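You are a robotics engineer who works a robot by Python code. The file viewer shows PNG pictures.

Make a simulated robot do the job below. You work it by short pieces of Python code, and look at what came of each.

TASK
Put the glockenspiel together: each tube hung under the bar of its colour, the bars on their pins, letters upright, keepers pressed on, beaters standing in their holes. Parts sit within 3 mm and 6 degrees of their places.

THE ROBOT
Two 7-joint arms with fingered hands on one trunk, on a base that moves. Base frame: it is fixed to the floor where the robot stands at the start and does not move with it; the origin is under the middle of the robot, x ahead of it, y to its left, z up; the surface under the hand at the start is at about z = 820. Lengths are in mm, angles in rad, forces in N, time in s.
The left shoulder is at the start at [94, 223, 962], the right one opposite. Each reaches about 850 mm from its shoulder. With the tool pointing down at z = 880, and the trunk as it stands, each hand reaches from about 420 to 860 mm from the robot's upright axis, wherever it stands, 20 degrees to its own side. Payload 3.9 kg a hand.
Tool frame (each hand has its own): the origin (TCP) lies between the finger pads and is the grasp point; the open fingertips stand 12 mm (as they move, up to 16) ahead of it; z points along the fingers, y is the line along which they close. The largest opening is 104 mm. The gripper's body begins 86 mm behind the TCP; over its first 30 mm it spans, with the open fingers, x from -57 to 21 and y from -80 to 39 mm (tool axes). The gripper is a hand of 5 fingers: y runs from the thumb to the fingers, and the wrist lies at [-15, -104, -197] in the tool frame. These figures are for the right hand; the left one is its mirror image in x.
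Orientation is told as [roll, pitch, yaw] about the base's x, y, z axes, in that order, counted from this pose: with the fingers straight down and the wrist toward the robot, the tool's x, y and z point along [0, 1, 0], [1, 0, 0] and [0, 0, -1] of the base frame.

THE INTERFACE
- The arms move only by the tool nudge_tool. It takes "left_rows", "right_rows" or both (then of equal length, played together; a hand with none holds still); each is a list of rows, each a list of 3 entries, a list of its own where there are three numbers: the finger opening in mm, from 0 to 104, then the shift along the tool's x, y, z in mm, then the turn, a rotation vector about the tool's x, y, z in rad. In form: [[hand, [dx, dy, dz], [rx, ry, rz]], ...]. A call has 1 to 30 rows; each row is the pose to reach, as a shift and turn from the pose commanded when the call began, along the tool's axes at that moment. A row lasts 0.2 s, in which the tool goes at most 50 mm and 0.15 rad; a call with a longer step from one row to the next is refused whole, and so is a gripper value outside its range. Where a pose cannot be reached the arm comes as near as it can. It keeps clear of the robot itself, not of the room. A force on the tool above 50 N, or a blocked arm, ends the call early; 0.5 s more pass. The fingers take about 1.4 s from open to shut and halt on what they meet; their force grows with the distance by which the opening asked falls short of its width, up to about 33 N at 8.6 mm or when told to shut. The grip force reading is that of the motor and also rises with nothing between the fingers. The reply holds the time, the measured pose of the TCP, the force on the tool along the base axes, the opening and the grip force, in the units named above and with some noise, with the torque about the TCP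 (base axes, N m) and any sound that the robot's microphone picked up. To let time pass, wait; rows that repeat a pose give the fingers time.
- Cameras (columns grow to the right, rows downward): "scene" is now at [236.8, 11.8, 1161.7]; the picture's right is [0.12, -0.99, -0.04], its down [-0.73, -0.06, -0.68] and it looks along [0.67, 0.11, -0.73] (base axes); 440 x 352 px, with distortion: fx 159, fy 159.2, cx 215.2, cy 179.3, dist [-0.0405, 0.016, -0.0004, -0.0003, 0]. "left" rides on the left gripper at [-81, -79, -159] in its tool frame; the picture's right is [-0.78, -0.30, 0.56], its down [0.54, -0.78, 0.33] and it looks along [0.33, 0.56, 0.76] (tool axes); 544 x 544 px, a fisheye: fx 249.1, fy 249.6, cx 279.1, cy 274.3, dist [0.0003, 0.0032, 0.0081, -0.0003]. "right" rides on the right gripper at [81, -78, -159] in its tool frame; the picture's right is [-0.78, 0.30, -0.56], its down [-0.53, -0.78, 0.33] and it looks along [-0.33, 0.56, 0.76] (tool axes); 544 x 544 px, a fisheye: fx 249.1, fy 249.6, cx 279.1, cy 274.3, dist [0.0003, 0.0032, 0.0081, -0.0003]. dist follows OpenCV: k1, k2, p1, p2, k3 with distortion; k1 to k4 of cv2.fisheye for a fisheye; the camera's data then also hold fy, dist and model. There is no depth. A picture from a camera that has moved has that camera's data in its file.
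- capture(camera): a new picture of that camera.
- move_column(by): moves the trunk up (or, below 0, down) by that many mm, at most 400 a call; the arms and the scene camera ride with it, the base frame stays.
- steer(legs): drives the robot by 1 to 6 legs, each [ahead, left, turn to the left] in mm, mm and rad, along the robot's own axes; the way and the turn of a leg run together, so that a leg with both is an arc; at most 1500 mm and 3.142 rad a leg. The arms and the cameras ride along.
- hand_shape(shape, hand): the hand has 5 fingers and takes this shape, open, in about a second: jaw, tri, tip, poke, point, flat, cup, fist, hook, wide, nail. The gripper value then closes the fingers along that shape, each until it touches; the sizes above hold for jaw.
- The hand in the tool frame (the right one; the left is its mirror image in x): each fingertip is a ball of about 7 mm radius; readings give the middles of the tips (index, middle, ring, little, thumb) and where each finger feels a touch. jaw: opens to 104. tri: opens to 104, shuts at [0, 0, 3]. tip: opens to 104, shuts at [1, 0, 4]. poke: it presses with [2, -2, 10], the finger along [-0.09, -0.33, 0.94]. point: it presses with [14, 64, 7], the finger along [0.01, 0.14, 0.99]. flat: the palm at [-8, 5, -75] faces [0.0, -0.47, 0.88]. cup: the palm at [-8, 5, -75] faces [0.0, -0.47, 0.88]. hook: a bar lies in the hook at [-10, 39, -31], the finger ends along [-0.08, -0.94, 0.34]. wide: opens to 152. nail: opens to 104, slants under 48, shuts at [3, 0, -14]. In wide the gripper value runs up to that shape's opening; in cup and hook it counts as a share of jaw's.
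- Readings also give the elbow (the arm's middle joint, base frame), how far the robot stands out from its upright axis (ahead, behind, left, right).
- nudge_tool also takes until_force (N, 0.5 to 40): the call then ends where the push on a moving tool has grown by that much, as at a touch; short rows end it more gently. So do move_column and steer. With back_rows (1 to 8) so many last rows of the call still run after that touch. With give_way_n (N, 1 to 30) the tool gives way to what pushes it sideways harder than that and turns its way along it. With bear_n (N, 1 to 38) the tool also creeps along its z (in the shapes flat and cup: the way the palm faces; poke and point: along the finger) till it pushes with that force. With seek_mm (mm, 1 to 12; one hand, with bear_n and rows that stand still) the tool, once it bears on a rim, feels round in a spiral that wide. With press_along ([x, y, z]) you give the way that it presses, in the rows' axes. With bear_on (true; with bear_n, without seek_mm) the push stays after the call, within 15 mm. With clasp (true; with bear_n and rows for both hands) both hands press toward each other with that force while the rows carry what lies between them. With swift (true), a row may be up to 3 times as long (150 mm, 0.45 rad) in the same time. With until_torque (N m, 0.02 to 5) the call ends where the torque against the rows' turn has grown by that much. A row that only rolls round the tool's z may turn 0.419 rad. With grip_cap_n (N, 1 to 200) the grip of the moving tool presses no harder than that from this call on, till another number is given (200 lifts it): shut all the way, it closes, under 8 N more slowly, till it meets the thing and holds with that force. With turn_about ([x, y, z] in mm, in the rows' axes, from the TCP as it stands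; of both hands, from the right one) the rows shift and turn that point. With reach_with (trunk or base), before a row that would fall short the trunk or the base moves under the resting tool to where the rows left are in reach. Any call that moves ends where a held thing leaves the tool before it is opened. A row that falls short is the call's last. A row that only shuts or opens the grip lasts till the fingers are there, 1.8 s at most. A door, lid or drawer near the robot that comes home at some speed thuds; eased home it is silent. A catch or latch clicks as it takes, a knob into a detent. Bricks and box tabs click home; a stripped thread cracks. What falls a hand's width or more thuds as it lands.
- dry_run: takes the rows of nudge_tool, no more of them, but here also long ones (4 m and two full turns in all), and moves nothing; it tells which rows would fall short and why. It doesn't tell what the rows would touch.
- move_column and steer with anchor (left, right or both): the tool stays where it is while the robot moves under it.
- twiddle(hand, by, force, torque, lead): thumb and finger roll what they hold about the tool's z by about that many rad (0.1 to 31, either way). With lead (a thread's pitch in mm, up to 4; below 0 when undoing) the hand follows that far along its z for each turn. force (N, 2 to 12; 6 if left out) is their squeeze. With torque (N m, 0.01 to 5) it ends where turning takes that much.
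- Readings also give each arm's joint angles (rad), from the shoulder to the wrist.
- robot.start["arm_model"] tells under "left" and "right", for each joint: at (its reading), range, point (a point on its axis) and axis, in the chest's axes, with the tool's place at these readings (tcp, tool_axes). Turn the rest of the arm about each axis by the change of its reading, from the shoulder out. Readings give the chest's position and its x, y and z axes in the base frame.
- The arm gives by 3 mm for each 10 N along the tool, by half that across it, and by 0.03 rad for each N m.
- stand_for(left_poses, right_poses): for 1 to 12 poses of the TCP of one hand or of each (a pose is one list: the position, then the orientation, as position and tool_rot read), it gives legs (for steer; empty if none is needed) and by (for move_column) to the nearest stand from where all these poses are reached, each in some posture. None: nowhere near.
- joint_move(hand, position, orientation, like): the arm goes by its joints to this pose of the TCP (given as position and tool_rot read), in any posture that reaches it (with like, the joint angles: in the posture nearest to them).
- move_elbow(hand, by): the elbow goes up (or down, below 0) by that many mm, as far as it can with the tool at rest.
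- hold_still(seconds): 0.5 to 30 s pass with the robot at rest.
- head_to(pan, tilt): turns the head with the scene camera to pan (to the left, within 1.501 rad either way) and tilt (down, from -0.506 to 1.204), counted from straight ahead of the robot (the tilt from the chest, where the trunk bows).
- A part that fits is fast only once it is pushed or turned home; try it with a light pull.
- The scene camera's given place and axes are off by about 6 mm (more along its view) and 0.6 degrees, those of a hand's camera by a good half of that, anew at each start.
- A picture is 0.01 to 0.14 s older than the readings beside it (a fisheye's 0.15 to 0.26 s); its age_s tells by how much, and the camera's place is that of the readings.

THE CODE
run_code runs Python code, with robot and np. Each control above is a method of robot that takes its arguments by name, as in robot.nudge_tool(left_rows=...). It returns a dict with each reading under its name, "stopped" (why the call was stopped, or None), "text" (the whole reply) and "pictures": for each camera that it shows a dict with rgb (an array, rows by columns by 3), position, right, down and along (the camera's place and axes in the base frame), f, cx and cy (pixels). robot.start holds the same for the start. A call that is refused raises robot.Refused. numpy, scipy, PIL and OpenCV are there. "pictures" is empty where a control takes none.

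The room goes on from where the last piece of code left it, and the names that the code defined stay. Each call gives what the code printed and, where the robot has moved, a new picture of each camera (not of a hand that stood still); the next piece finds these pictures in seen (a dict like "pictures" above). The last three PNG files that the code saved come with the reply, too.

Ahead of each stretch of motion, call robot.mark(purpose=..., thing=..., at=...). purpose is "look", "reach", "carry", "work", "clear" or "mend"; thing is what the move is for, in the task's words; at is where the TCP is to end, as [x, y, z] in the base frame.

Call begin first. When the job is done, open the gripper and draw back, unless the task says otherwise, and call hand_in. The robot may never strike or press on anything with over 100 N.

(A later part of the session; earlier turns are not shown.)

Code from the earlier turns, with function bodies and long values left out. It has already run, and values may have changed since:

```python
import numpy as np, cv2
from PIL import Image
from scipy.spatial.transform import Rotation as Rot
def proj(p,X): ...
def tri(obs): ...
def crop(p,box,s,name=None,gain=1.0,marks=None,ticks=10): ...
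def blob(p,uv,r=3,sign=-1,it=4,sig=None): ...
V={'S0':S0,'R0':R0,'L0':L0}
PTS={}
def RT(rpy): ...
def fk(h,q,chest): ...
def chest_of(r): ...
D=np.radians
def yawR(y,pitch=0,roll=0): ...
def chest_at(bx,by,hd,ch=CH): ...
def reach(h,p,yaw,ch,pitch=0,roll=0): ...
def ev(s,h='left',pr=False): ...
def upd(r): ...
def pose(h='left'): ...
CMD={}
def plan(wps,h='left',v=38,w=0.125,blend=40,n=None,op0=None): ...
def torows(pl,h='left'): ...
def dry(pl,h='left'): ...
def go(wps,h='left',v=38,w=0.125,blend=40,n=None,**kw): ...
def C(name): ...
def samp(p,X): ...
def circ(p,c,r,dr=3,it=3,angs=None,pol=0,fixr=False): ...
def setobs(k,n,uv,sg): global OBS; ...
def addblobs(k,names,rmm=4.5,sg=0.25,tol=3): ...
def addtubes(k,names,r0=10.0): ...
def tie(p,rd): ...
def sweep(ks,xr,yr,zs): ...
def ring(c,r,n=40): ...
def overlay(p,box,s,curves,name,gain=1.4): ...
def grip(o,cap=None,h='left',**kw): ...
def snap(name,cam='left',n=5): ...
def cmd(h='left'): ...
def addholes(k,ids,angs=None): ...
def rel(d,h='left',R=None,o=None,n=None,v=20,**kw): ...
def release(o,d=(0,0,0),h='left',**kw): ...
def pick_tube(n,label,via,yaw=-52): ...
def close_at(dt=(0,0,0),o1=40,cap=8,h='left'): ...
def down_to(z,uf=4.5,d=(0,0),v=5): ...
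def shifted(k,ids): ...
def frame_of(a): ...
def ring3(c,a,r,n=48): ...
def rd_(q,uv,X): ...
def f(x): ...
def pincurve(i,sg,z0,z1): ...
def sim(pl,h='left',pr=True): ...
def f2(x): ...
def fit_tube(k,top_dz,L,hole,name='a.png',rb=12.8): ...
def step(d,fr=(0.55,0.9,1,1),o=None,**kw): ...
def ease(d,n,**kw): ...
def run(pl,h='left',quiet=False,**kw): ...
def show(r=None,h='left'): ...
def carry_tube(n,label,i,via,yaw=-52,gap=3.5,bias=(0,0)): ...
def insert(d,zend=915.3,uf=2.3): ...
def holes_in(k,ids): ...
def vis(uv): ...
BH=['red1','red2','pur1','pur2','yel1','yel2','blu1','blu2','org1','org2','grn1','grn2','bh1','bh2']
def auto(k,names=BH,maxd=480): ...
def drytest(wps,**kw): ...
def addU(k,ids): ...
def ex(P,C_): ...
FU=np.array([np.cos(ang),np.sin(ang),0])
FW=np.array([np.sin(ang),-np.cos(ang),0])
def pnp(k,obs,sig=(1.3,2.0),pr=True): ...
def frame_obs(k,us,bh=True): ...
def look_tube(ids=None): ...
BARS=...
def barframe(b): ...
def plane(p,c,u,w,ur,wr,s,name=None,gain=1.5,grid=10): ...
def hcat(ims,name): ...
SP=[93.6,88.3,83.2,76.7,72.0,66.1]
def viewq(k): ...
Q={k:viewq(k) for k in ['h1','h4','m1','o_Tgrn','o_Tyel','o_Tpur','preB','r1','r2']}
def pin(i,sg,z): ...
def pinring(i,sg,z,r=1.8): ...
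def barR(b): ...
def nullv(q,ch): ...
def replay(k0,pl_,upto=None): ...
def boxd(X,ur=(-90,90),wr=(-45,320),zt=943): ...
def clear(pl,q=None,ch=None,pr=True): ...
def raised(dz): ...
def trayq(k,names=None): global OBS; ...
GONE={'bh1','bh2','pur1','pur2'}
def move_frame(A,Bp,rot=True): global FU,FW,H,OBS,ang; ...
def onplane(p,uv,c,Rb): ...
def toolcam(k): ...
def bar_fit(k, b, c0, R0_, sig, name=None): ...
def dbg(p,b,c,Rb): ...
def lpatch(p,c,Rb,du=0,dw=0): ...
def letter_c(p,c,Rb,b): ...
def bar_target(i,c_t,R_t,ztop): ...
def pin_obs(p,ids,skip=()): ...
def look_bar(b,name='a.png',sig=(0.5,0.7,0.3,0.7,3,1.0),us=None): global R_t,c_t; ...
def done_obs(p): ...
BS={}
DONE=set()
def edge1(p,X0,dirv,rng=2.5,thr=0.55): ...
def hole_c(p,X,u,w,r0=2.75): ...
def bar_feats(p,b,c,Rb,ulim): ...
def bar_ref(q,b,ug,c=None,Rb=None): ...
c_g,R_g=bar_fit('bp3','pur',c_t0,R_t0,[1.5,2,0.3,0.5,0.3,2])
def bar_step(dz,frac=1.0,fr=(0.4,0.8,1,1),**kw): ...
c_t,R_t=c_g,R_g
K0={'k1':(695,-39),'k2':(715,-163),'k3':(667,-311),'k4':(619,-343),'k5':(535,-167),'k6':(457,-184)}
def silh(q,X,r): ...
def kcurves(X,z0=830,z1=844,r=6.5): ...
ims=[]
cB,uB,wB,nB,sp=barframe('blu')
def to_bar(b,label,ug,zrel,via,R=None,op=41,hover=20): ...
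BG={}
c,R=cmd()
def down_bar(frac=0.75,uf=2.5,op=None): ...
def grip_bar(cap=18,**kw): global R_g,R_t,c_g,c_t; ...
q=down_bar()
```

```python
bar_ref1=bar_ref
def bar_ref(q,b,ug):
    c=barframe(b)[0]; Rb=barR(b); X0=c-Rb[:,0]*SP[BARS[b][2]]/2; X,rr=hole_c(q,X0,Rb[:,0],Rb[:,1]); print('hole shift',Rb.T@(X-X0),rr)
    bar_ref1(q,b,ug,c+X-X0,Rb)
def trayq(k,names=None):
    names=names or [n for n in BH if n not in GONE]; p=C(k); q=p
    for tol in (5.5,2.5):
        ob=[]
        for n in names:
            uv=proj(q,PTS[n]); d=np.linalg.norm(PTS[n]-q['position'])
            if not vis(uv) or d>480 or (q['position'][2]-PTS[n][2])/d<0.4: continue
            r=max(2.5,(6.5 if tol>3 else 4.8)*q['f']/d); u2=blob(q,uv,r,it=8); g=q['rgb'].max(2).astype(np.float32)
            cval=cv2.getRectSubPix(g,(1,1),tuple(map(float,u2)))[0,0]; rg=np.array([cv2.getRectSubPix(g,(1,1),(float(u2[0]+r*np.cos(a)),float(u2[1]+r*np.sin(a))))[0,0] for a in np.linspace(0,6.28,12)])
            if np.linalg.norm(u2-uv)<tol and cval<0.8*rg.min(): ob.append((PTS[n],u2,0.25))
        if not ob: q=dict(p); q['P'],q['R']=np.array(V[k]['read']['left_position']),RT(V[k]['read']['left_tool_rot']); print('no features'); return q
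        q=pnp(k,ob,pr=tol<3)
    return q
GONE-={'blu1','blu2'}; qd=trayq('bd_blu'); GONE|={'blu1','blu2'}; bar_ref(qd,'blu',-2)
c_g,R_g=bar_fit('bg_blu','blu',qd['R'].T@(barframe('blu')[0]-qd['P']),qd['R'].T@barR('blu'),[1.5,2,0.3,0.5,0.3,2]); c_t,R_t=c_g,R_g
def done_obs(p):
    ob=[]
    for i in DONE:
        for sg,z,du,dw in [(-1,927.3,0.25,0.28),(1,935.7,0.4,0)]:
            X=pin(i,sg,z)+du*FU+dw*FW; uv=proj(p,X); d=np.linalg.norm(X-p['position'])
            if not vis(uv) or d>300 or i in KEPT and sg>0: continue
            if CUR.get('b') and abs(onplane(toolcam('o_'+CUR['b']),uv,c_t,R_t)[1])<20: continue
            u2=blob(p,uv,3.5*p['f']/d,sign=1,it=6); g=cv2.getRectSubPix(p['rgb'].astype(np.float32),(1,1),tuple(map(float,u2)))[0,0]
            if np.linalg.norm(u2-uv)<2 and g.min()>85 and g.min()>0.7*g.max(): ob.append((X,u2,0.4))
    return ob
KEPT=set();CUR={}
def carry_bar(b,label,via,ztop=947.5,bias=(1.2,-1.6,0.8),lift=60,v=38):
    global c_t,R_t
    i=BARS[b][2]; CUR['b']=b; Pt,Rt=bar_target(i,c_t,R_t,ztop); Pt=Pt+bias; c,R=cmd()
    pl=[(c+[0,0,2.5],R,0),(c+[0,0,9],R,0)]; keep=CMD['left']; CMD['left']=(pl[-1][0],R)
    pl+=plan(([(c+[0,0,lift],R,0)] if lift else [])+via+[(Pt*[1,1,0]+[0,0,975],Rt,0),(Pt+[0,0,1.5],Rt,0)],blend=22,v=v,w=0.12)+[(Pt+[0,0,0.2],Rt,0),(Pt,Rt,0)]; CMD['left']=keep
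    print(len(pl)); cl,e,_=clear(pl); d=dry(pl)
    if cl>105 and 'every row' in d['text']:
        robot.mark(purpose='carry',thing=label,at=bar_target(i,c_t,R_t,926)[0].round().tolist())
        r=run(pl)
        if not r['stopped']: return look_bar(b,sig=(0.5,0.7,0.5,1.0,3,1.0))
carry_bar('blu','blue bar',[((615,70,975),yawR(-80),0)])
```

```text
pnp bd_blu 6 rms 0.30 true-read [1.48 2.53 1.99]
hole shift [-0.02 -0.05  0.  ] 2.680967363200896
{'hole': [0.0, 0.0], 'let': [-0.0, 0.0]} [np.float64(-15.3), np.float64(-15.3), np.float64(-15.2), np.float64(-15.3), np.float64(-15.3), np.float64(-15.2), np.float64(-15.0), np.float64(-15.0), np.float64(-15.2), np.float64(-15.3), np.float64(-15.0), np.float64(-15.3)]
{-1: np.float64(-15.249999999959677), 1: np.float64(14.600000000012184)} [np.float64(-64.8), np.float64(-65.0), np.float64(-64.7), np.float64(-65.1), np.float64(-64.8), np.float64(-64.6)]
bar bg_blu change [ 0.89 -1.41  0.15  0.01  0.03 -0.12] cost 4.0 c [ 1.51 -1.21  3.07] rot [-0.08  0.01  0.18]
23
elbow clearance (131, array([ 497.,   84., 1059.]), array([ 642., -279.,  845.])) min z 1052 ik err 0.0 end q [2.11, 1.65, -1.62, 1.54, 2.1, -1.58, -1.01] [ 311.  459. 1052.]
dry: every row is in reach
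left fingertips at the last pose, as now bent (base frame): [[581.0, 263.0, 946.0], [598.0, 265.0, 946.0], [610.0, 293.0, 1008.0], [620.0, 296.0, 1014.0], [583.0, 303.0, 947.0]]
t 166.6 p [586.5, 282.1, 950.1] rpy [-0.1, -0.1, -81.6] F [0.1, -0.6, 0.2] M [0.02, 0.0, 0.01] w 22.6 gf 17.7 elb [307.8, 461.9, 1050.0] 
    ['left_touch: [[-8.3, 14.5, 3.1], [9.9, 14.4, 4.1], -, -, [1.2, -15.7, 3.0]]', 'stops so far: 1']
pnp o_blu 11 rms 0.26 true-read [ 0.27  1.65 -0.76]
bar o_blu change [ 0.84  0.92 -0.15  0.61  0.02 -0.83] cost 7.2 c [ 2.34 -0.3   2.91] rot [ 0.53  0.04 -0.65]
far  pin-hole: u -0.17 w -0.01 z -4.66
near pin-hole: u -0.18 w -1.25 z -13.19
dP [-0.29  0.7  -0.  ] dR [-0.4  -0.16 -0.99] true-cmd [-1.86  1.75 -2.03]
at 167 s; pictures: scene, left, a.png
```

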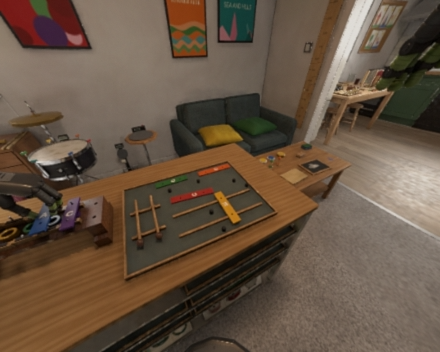

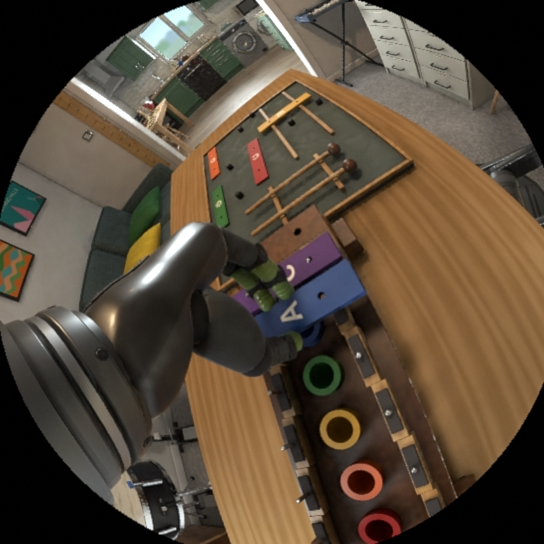

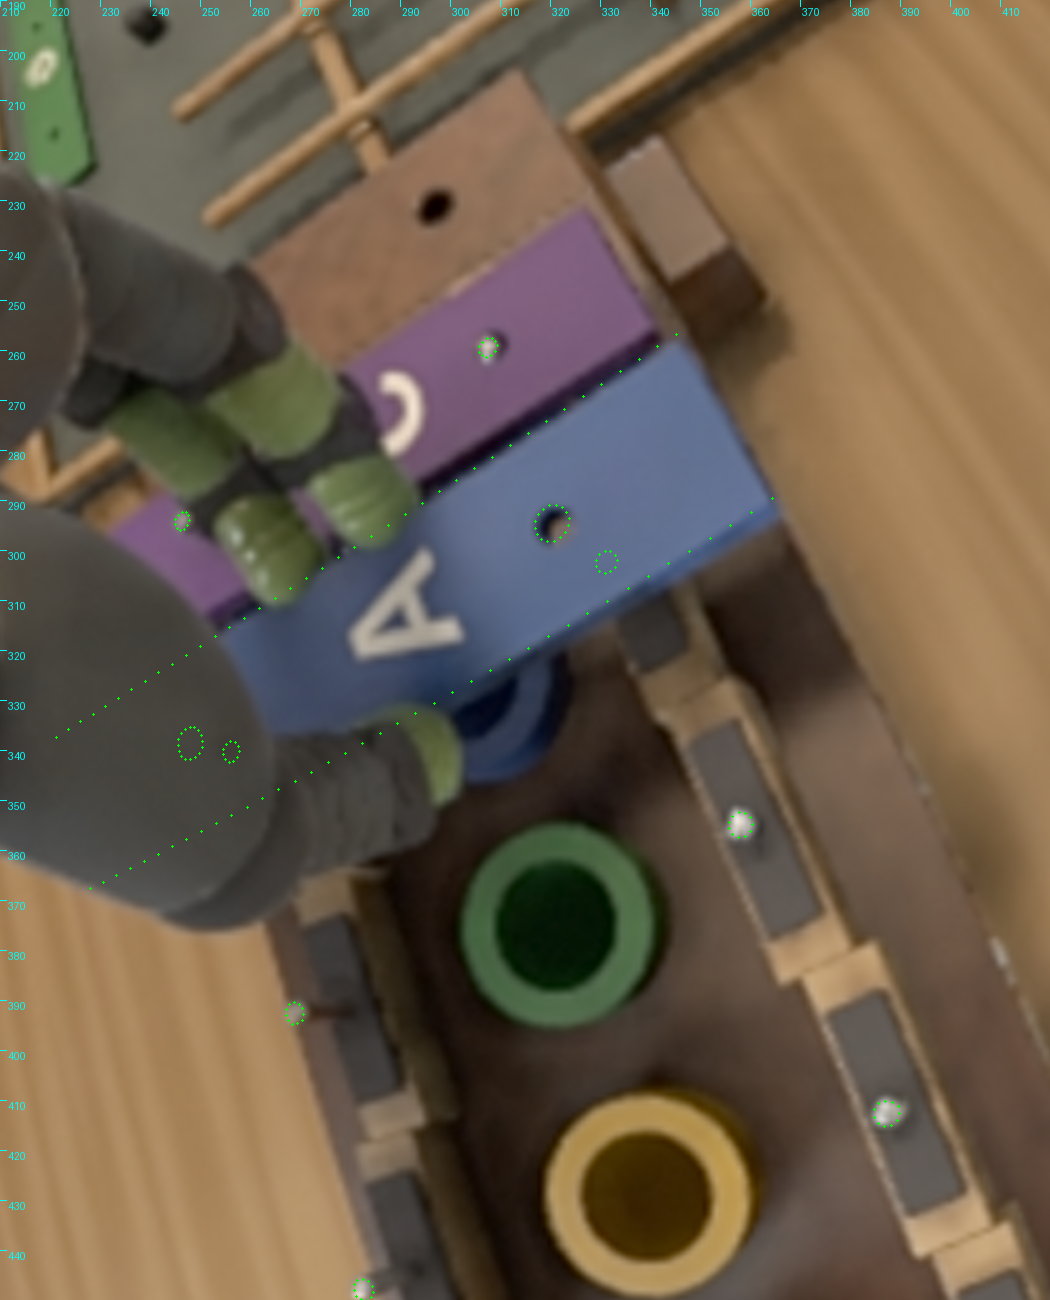

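```python
def bar_down(dz,first=2.0,rate=1.0,uf=1.7,frac=1.0,extra=(0,0,0),rot=1.0,look=True):
    global c_t,R_t
    c,R=cmd(); rv=Rot.from_matrix(BS['dR']).as_rotvec()*rot; d=BS['dP']*[frac,frac,rot]+extra; R2=Rot.from_rotvec(rv).as_matrix()@R
    pl=[(c+d*0.6-[0,0,first*0.4],Rot.from_rotvec(rv*0.6).as_matrix()@R,0),(c+d-[0,0,first],R2,0)]
    n=int(np.ceil((dz-first)/rate)); pl+=[(c+d-[0,0,first+(dz-first)*(j+1)/n],R2,0) for j in range(n)]
    r=run(pl,until_force=uf)
    if look: c_t,R_t=c_g,R_g; look_bar(CUR['b'],sig=(0.7,1.0,0.5,1.0,4,1.2))
    return r
r=bar_down(10.5,rot=0.8)
```

```text
t 169.3 p [586.5, 283.1, 939.3] rpy [0.1, -0.1, -82.4] F [0.5, 0.5, -0.6] M [-0.04, -0.02, 0.01] w 21.9 gf 17.4 elb [305.1, 461.3, 1048.3] 
    ['left_touch: [[-9.7, 13.3, 4.6], [7.9, 14.1, 4.4], -, -, [0.2, -15.4, 3.3]]', 'stops so far: 1']
pnp o_blu 11 rms 0.35 true-read [0.3  0.53 0.91]
bar o_blu change [ 0.16  0.9   0.22  0.13  4.86 -0.06] cost 10.9 c [ 1.63 -0.3   3.16] rot [0.06 4.87 0.12]
far  pin-hole: u 0.24 w -1.15 z 1.52
near pin-hole: u -0.04 w -0.51 z -0.66
dP [0.67 0.91 0.13] dR [-0.6   4.92  0.51] true-cmd [-1.55  0.92 -0.66]
at 169 s; pictures: scene, left, a.png
```

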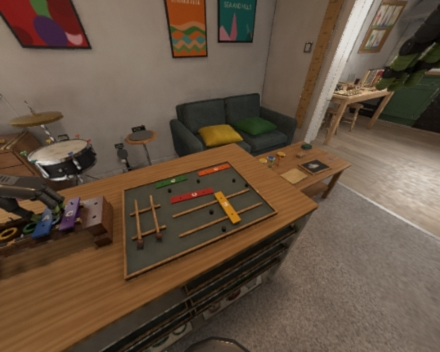

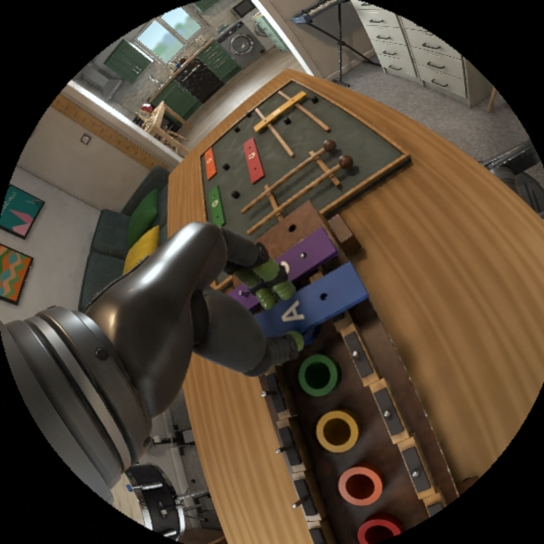

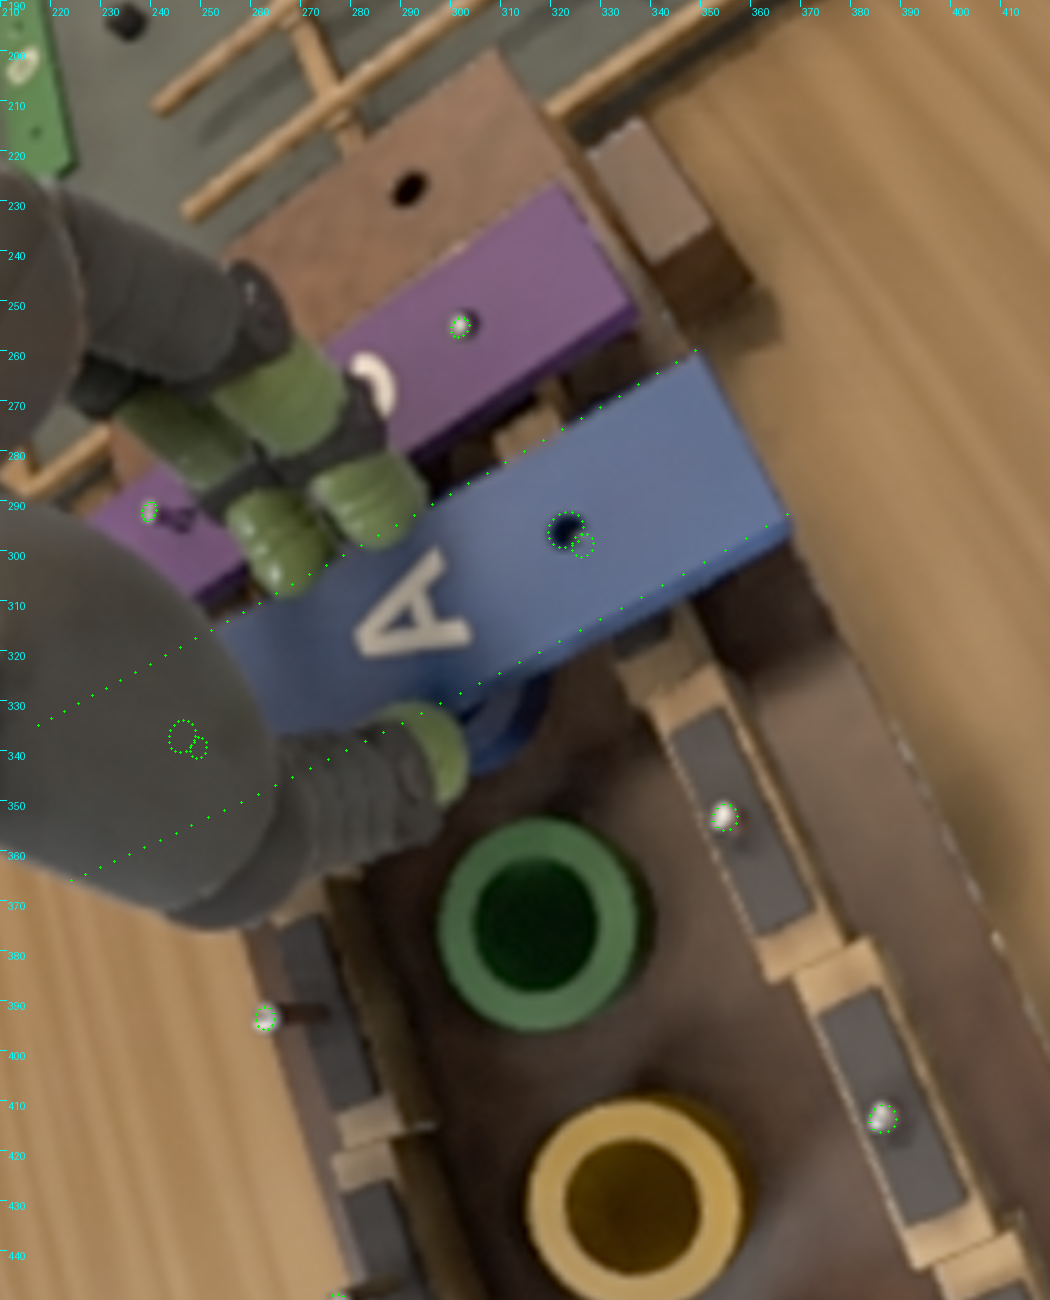

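```python
c,R=cmd(); d=-1.15*FW+0.15*FU; R2=Rot.from_euler('z',D(0.4)).as_matrix()@R
r=run([(c+d*0.6+[0,0,0.4],R2,0),(c+d+[0,0,0.4],R2,0)]+[(c+d-[0,0,z],R2,0) for z in (0.2,1,2,3,3.8,4)],until_force=1.7)
c_t,R_t=c_t,R_t; q=look_bar('blu',sig=(0.7,1.0,0.5,1.0,4,1.2))
```

```text
t 171.2 p [585.2, 284.5, 936.2] rpy [-0.1, -0.1, -82.0] F [2.2, -0.4, 0.0] M [-0.03, -0.03, -0.02] w 21.9 gf 18.0 elb [303.6, 463.5, 1047.8] 
    ['left_touch: [[-10.4, 14.0, 3.5], [8.4, 14.2, 4.6], -, -, [0.9, -16.0, 3.9]]', 'stops so far: 1']
pnp o_blu 11 rms 0.31 true-read [ 1.58  0.62 -0.3 ]
bar o_blu change [ 0.31  0.1   0.14 -0.18 -3.31  0.22] cost 4.1 c [ 1.96 -0.2   3.4 ] rot [-0.13  1.56  0.33]
far  pin-hole: u -0.11 w 0.37 z 8.22
near pin-hole: u -0.14 w 0.70 z 1.77
dP [ 0.17 -0.57  0.05] dR [0.1  1.58 0.27] true-cmd [-1.56  1.26 -0.97]
at 171 s; pictures: scene, left, a.png
```

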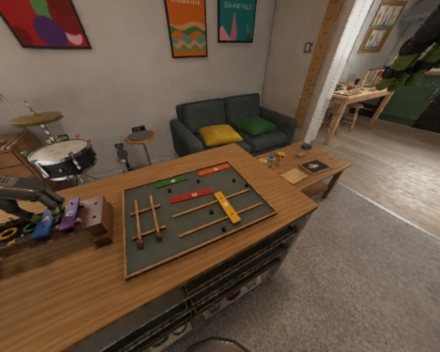

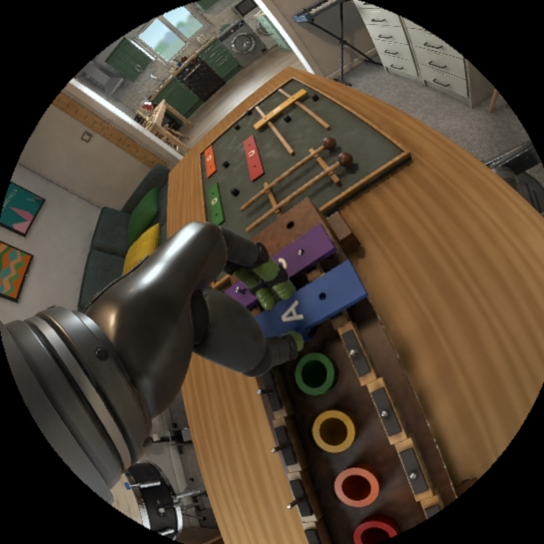

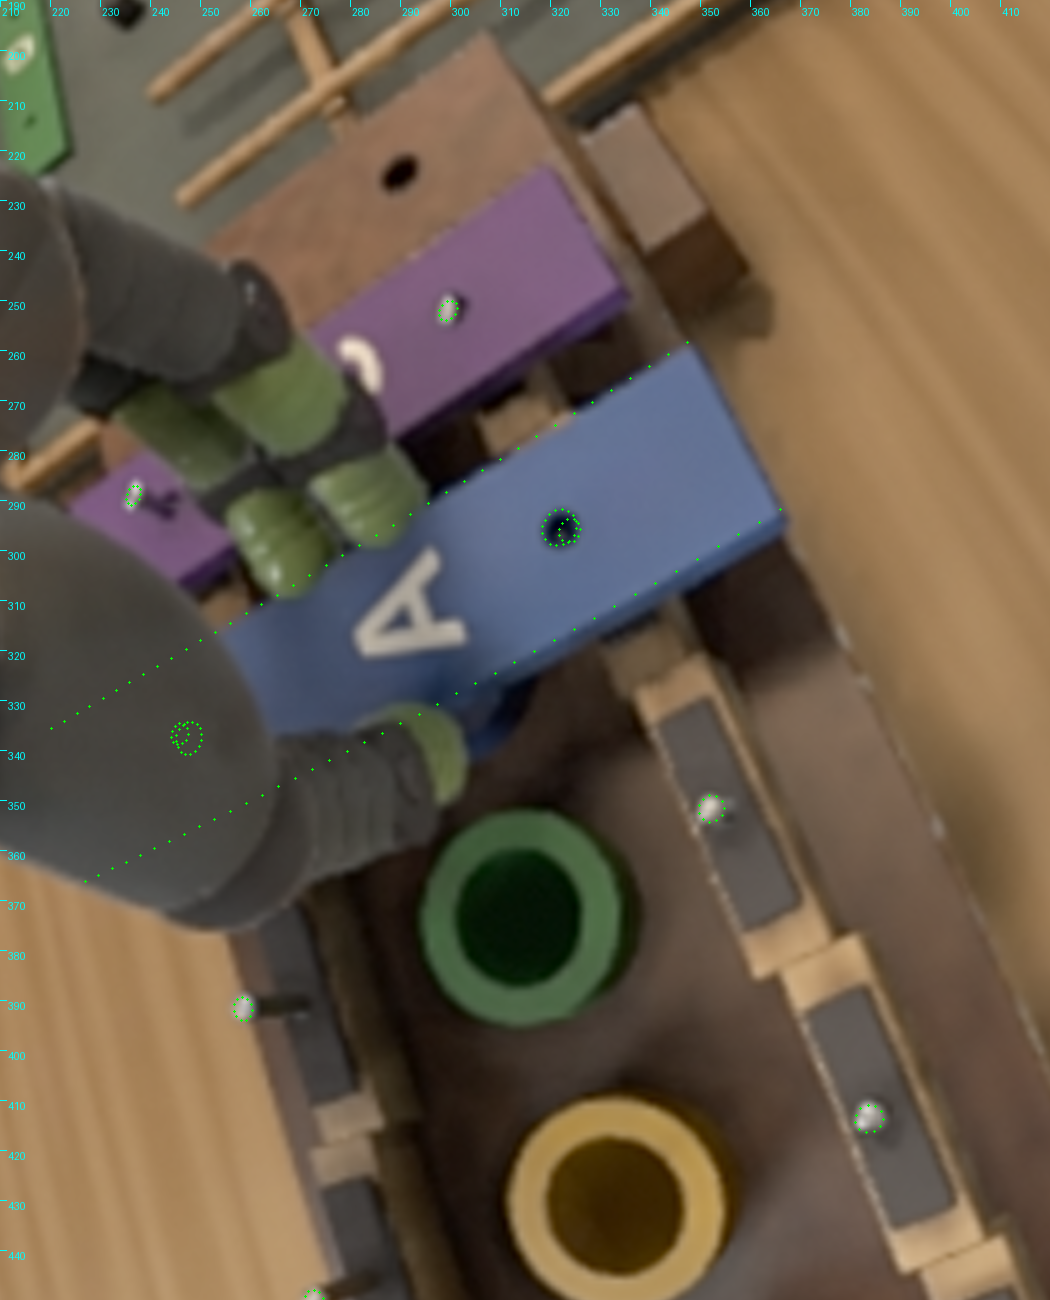

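```python
c_g,R_g=c_t,R_t
r=bar_down(6.2,first=0.8,rot=0,uf=2.0,extra=(0.2,0,0))
```

```text
t 173.2 p [586.2, 283.9, 930.4] rpy [-0.1, -0.1, -82.0] F [1.9, 0.4, -0.4] M [-0.01, 0.01, -0.03] w 21.9 gf 18.3 elb [302.7, 461.4, 1049.9] 
    ['left_touch: [[-9.7, 13.4, 4.3], [8.5, 14.6, 4.4], -, -, [-0.2, -15.8, 3.5]]', 'stops so far: 1']
pnp o_blu 11 rms 0.36 true-read [ 0.76 -0.16 -0.34]
bar o_blu change [-0.03 -0.04  0.14  0.02  1.89 -0.57] cost 7.9 c [ 1.92 -0.26  3.47] rot [-0.1   3.45 -0.23]
far  pin-hole: u -0.16 w -0.61 z 12.98
near pin-hole: u -0.29 w -0.96 z 8.84
dP [0.15 0.78 0.11] dR [-0.18  3.4  -0.28] true-cmd [-1.75  0.45 -0.61]
at 173 s; pictures: scene, left, a.png
```

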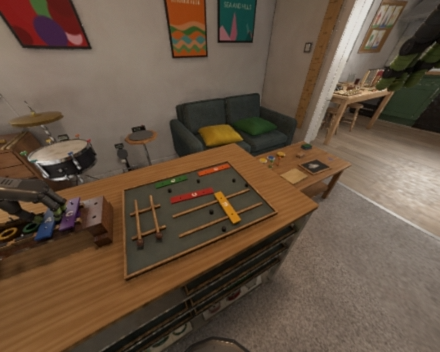

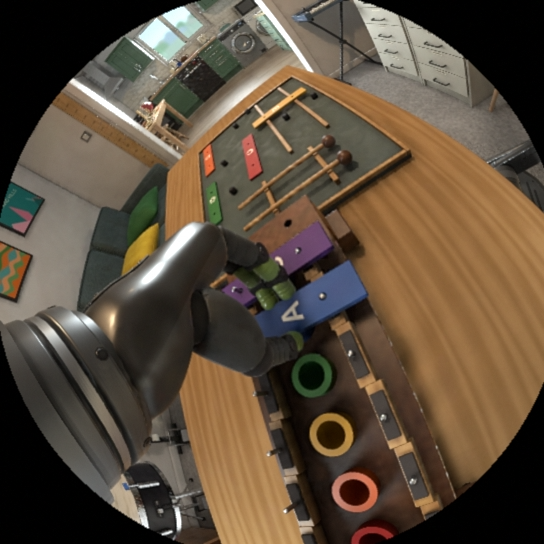

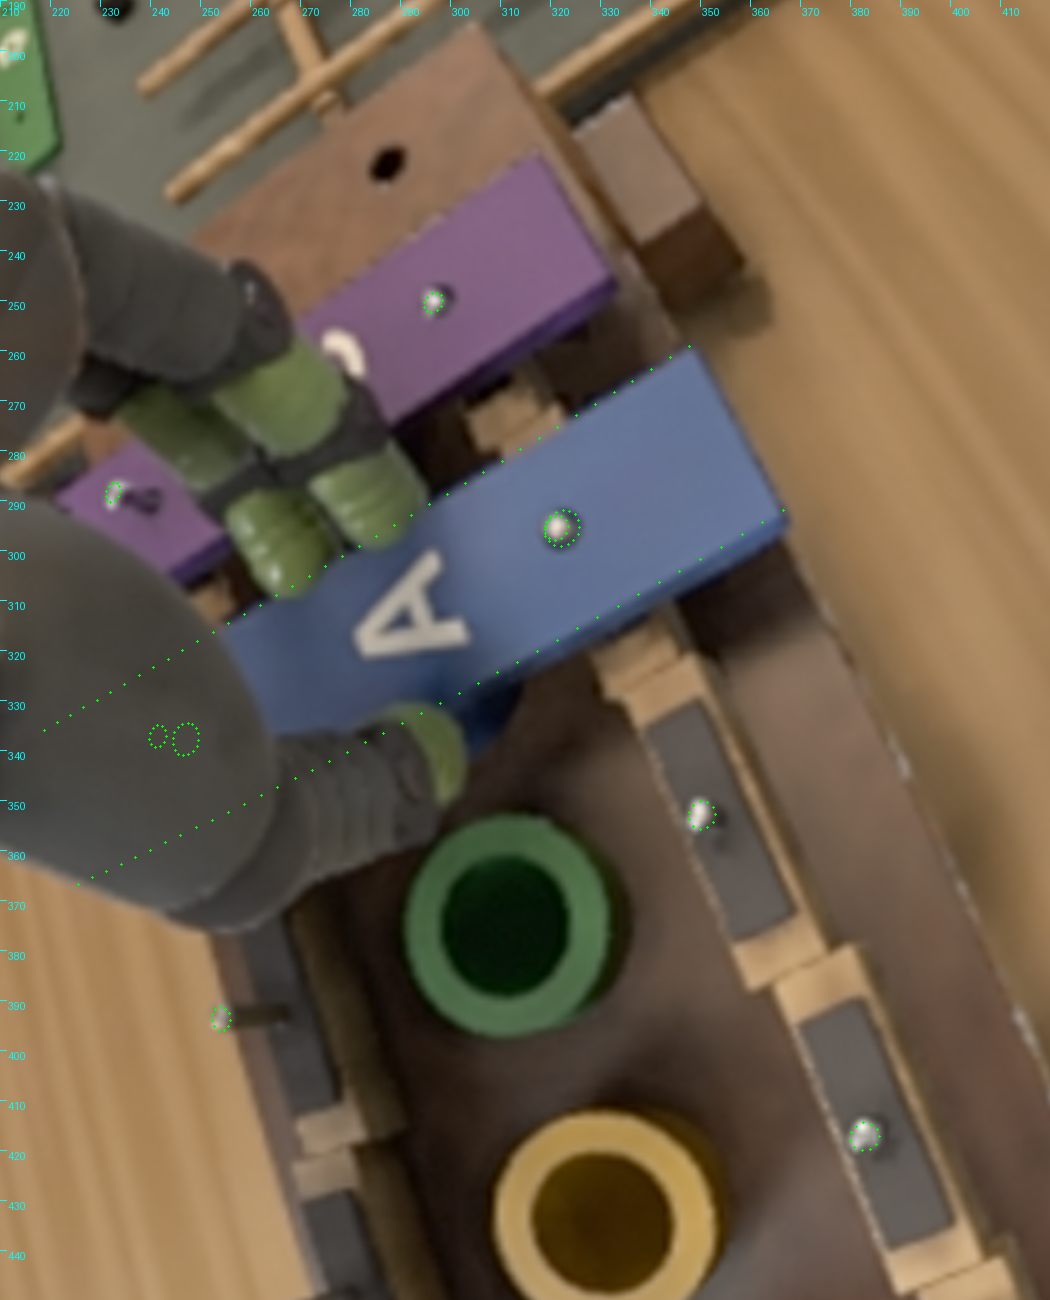

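```python
robot.mark(purpose='clear',thing='blue bar',at=[590,260,980])
grip(33.5); DONE.add(4); CUR.clear(); p=snap('rel_blu'); crop(p,(210,220,380,380),6,'c.png',1.4)
ims=[]
for b,k in [('grn','pre_Tyel'),('grn','B0'),('org','pre_Tgrn'),('org','B0')]:
    c,u,w,nn,sp=barframe(b); ims.append(plane(Q[k],c,u,w,(-60,60),(-25,55),5))
hcat(ims,'a.png')
# rim height from two views: project the rim's top edges on planes of several heights
for b,ks in [('grn',['pre_Tyel','B0','L1']),('org',['pre_Tgrn','B0','L1'])]:
    c,u,w,nn,sp=barframe(b)
    for k in ks:
        t=np.arange(18,50,0.25); a=samp(Q[k],c+np.arange(-25,26,2.)[:,None,None]*u+t[None,:,None]*w).mean(0); g=np.gradient(a[:,0]-a[:,2]*0.0); 
        pk=[(round(t[j],1),round(float(g[j]),1)) for j in range(1,len(t)-1) if abs(g[j])>1.0 and abs(g[j])>=abs(g[j-1]) and abs(g[j])>=abs(g[j+1])]
        d=c-Q[k]['position']; print(b,k,'slope %.2f'%((d@w+30)/-d[2]),pk)
```

```text
t 174.8 p [585.3, 283.5, 930.1] rpy [-0.1, -0.2, -81.9] F [0.7, 2.0, 1.7] M [-0.07, -0.02, 0.01] w 33.4 gf 0.1 elb [302.7, 461.4, 1049.9] 
    ['left_mean force: [0.47, 0.95, 0.74]', 'left_touch: [-, [6.7, 32.6, 4.7], -, -, -]', 'stops so far: 1']
grn pre_Tyel slope 0.71 [(np.float64(26.2), -1.8), (np.float64(31.2), 8.6)]
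grn B0 slope 0.69 [(np.float64(26.2), -1.8), (np.float64(30.5), 6.8)]
grn L1 slope 1.12 [(np.float64(24.2), -1.0), (np.float64(31.2), 4.1), (np.float64(31.8), 4.0)]
org pre_Tgrn slope 0.95 [(np.float64(29.0), -1.8), (np.float64(35.2), 7.8), (np.float64(41.2), -2.0)]
org B0 slope 0.68 [(np.float64(29.0), -1.1), (np.float64(33.0), 4.8), (np.float64(34.5), 5.9), (np.float64(41.0), -1.3)]
org L1 slope 1.11 [(np.float64(34.2), 3.7), (np.float64(35.0), 3.8)]
at 175 s; pictures: scene, left, c.png, a.png
```

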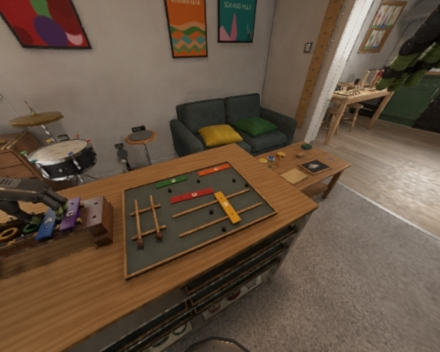

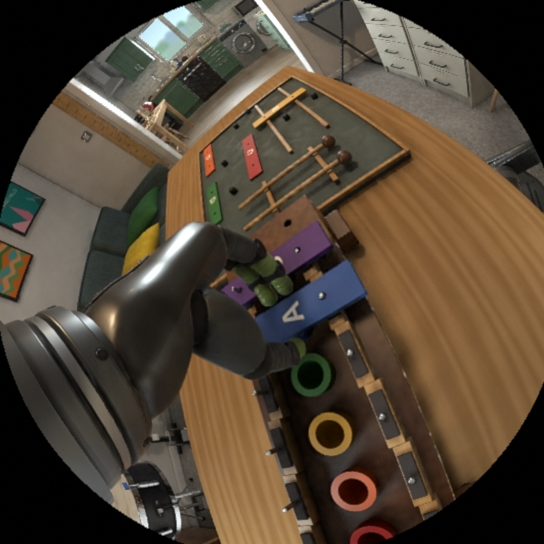

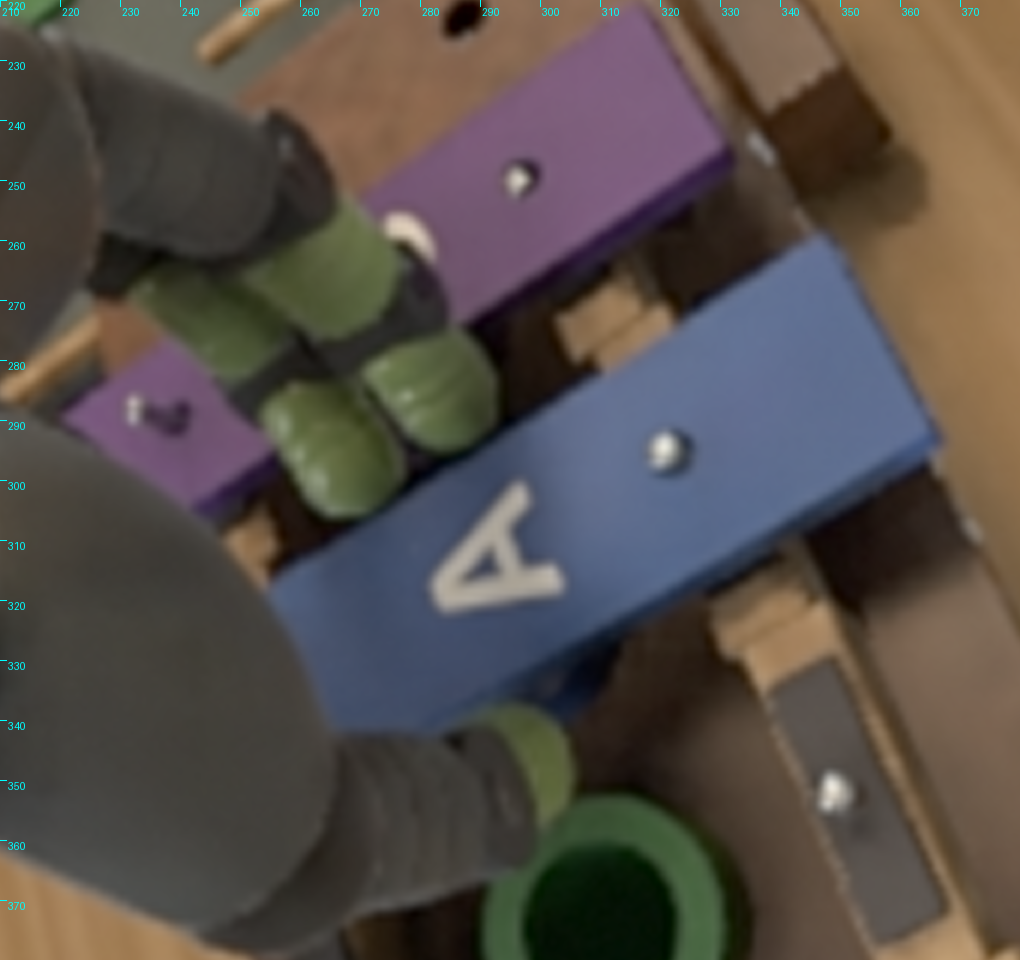

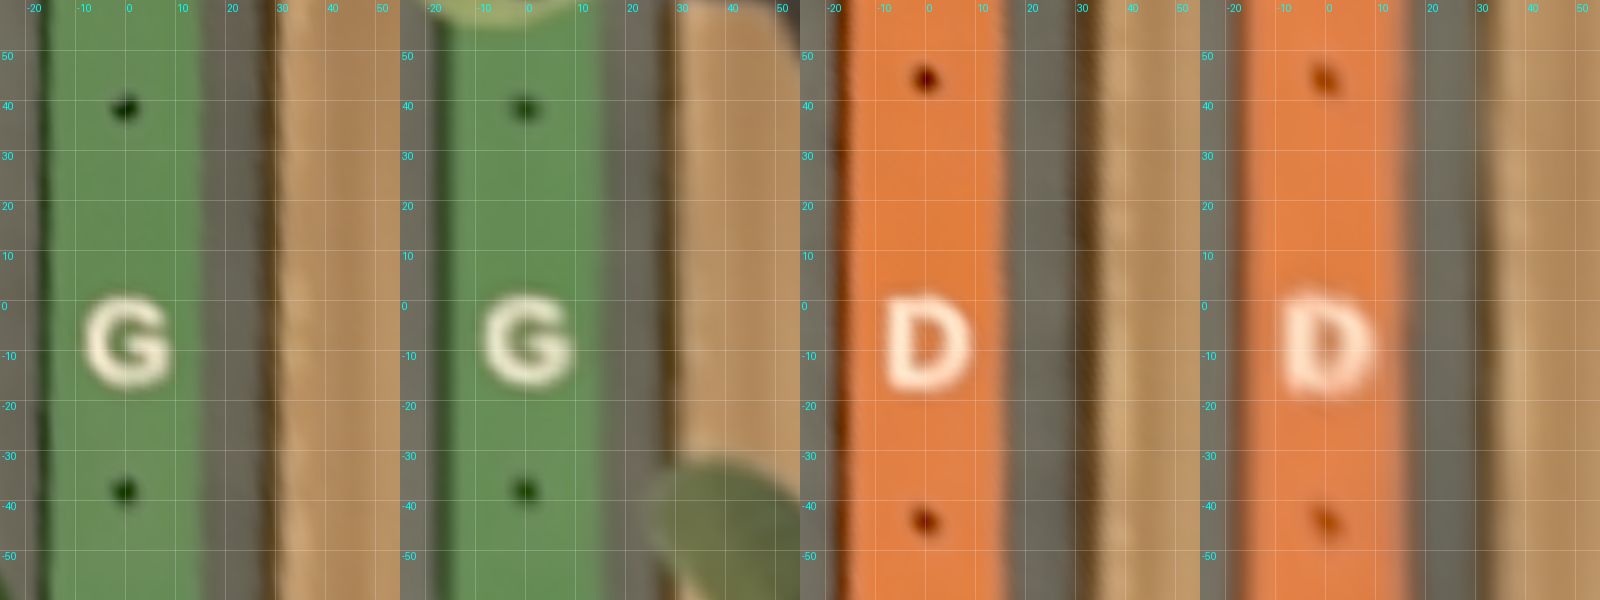

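```python
c,R=cmd(); Rgn=barR('grn')@Rot.from_euler('x',D(-0.7)).as_matrix(); print(Rgn@[0,-22,0])
Rgn=yawR(7.2)@Rot.from_euler('x',D(-0.7)).as_matrix()
def to_bar(b,label,ug,zrel,via,R=None,op=41,hover=20,wg=0.3,pre=[]):
    cB,uB,wB,nB,sp=barframe(b); R=barR(b) if R is None else R
    G=cB+ug*uB+wg*wB+[0,0,zrel]; BG.update(b=b,G=G,R=R,ug=ug,op=op)
    keep=cmd()
    if pre: CMD['left']=pre[-1][:2]
    pl=pre+plan(via+[(G+[0,0,hover+40],R,op),(G+[0,0,hover+1],R,op)],blend=25,v=40)+[(G+[0,0,hover],R,op)]; CMD['left']=keep
    cl,e,_=clear(pl+[(G,R,op)]); d=dry(pl+[(G,R,op)]); print(len(pl))
    if cl>105 and 'every row' in d['text']:
        robot.mark(purpose='reach',thing=label,at=G.round().tolist())
        r=run(pl); print(r['left_fingertips'])
        if r['stopped']: return
        k='bh_'+b; snap(k); q=trayq(k); BG['q']=q; print('true-G (tool axes)',R.T@(q['P']-G),'true-cmd',q['P']-cmd()[0],'rot',np.degrees(Rot.from_matrix(R@q['R'].T).as_rotvec()))
        crop(q,(200,200,440,420),5,'a.png',1.4,[proj(q,PTS[n]) for n in BARS[b][:2]])
PTS['grn2'][2]=PTS['grn1'][2]=835.3
to_bar('grn','green bar',0,5.7,[(c+[0,0,45],R,34),((660,130,970),yawR(-45),35)],R=Rgn,op=35,hover=12,wg=-1.7,pre=[(c-0.8*FW+[0,0,2],R,33.5)])
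```

```text
[-21.82  -2.77  -0.27]
elbow clearance (119, array([ 499.,  212., 1068.]), array([751., -54., 841.])) min z 1049 ik err 0.0 end q [1.81, 0.65, -1.74, 1.36, 1.0, -1.3, 1.39] [ 499.  212. 1068.]
dry: every row is in reach
left fingertips at the last pose, as now bent (base frame): [[775.0, -59.0, 837.0], [772.0, -43.0, 837.0], [742.0, -29.0, 905.0], [739.0, -17.0, 910.0], [724.0, -56.0, 837.0]]
19
t 179.8 p [749.9, -52.9, 853.1] rpy [-0.1, -0.6, 7.2] F [0.6, 0.4, -0.2] M [-0.02, -0.03, 0.01] w 33.4 gf 0.0 elb [502.9, 217.5, 1073.9] 
    ['stops so far: 1']
[[-7.9, 23.8, 4.2], [9.0, 23.9, 3.8], [24.6, -7.1, -54.7], [37.0, -8.4, -62.3], [-0.2, -24.9, 2.5]]
pnp bh_grn 4 rms 0.17 true-read [ 0.19  0.36 -0.24]
true-G (tool axes) [  1.86  -0.45 -11.87] true-cmd [-0.82  1.77 -0.14] rot [ 0.15 -0.11 -0.06]
at 180 s; pictures: scene, left, a.png
```

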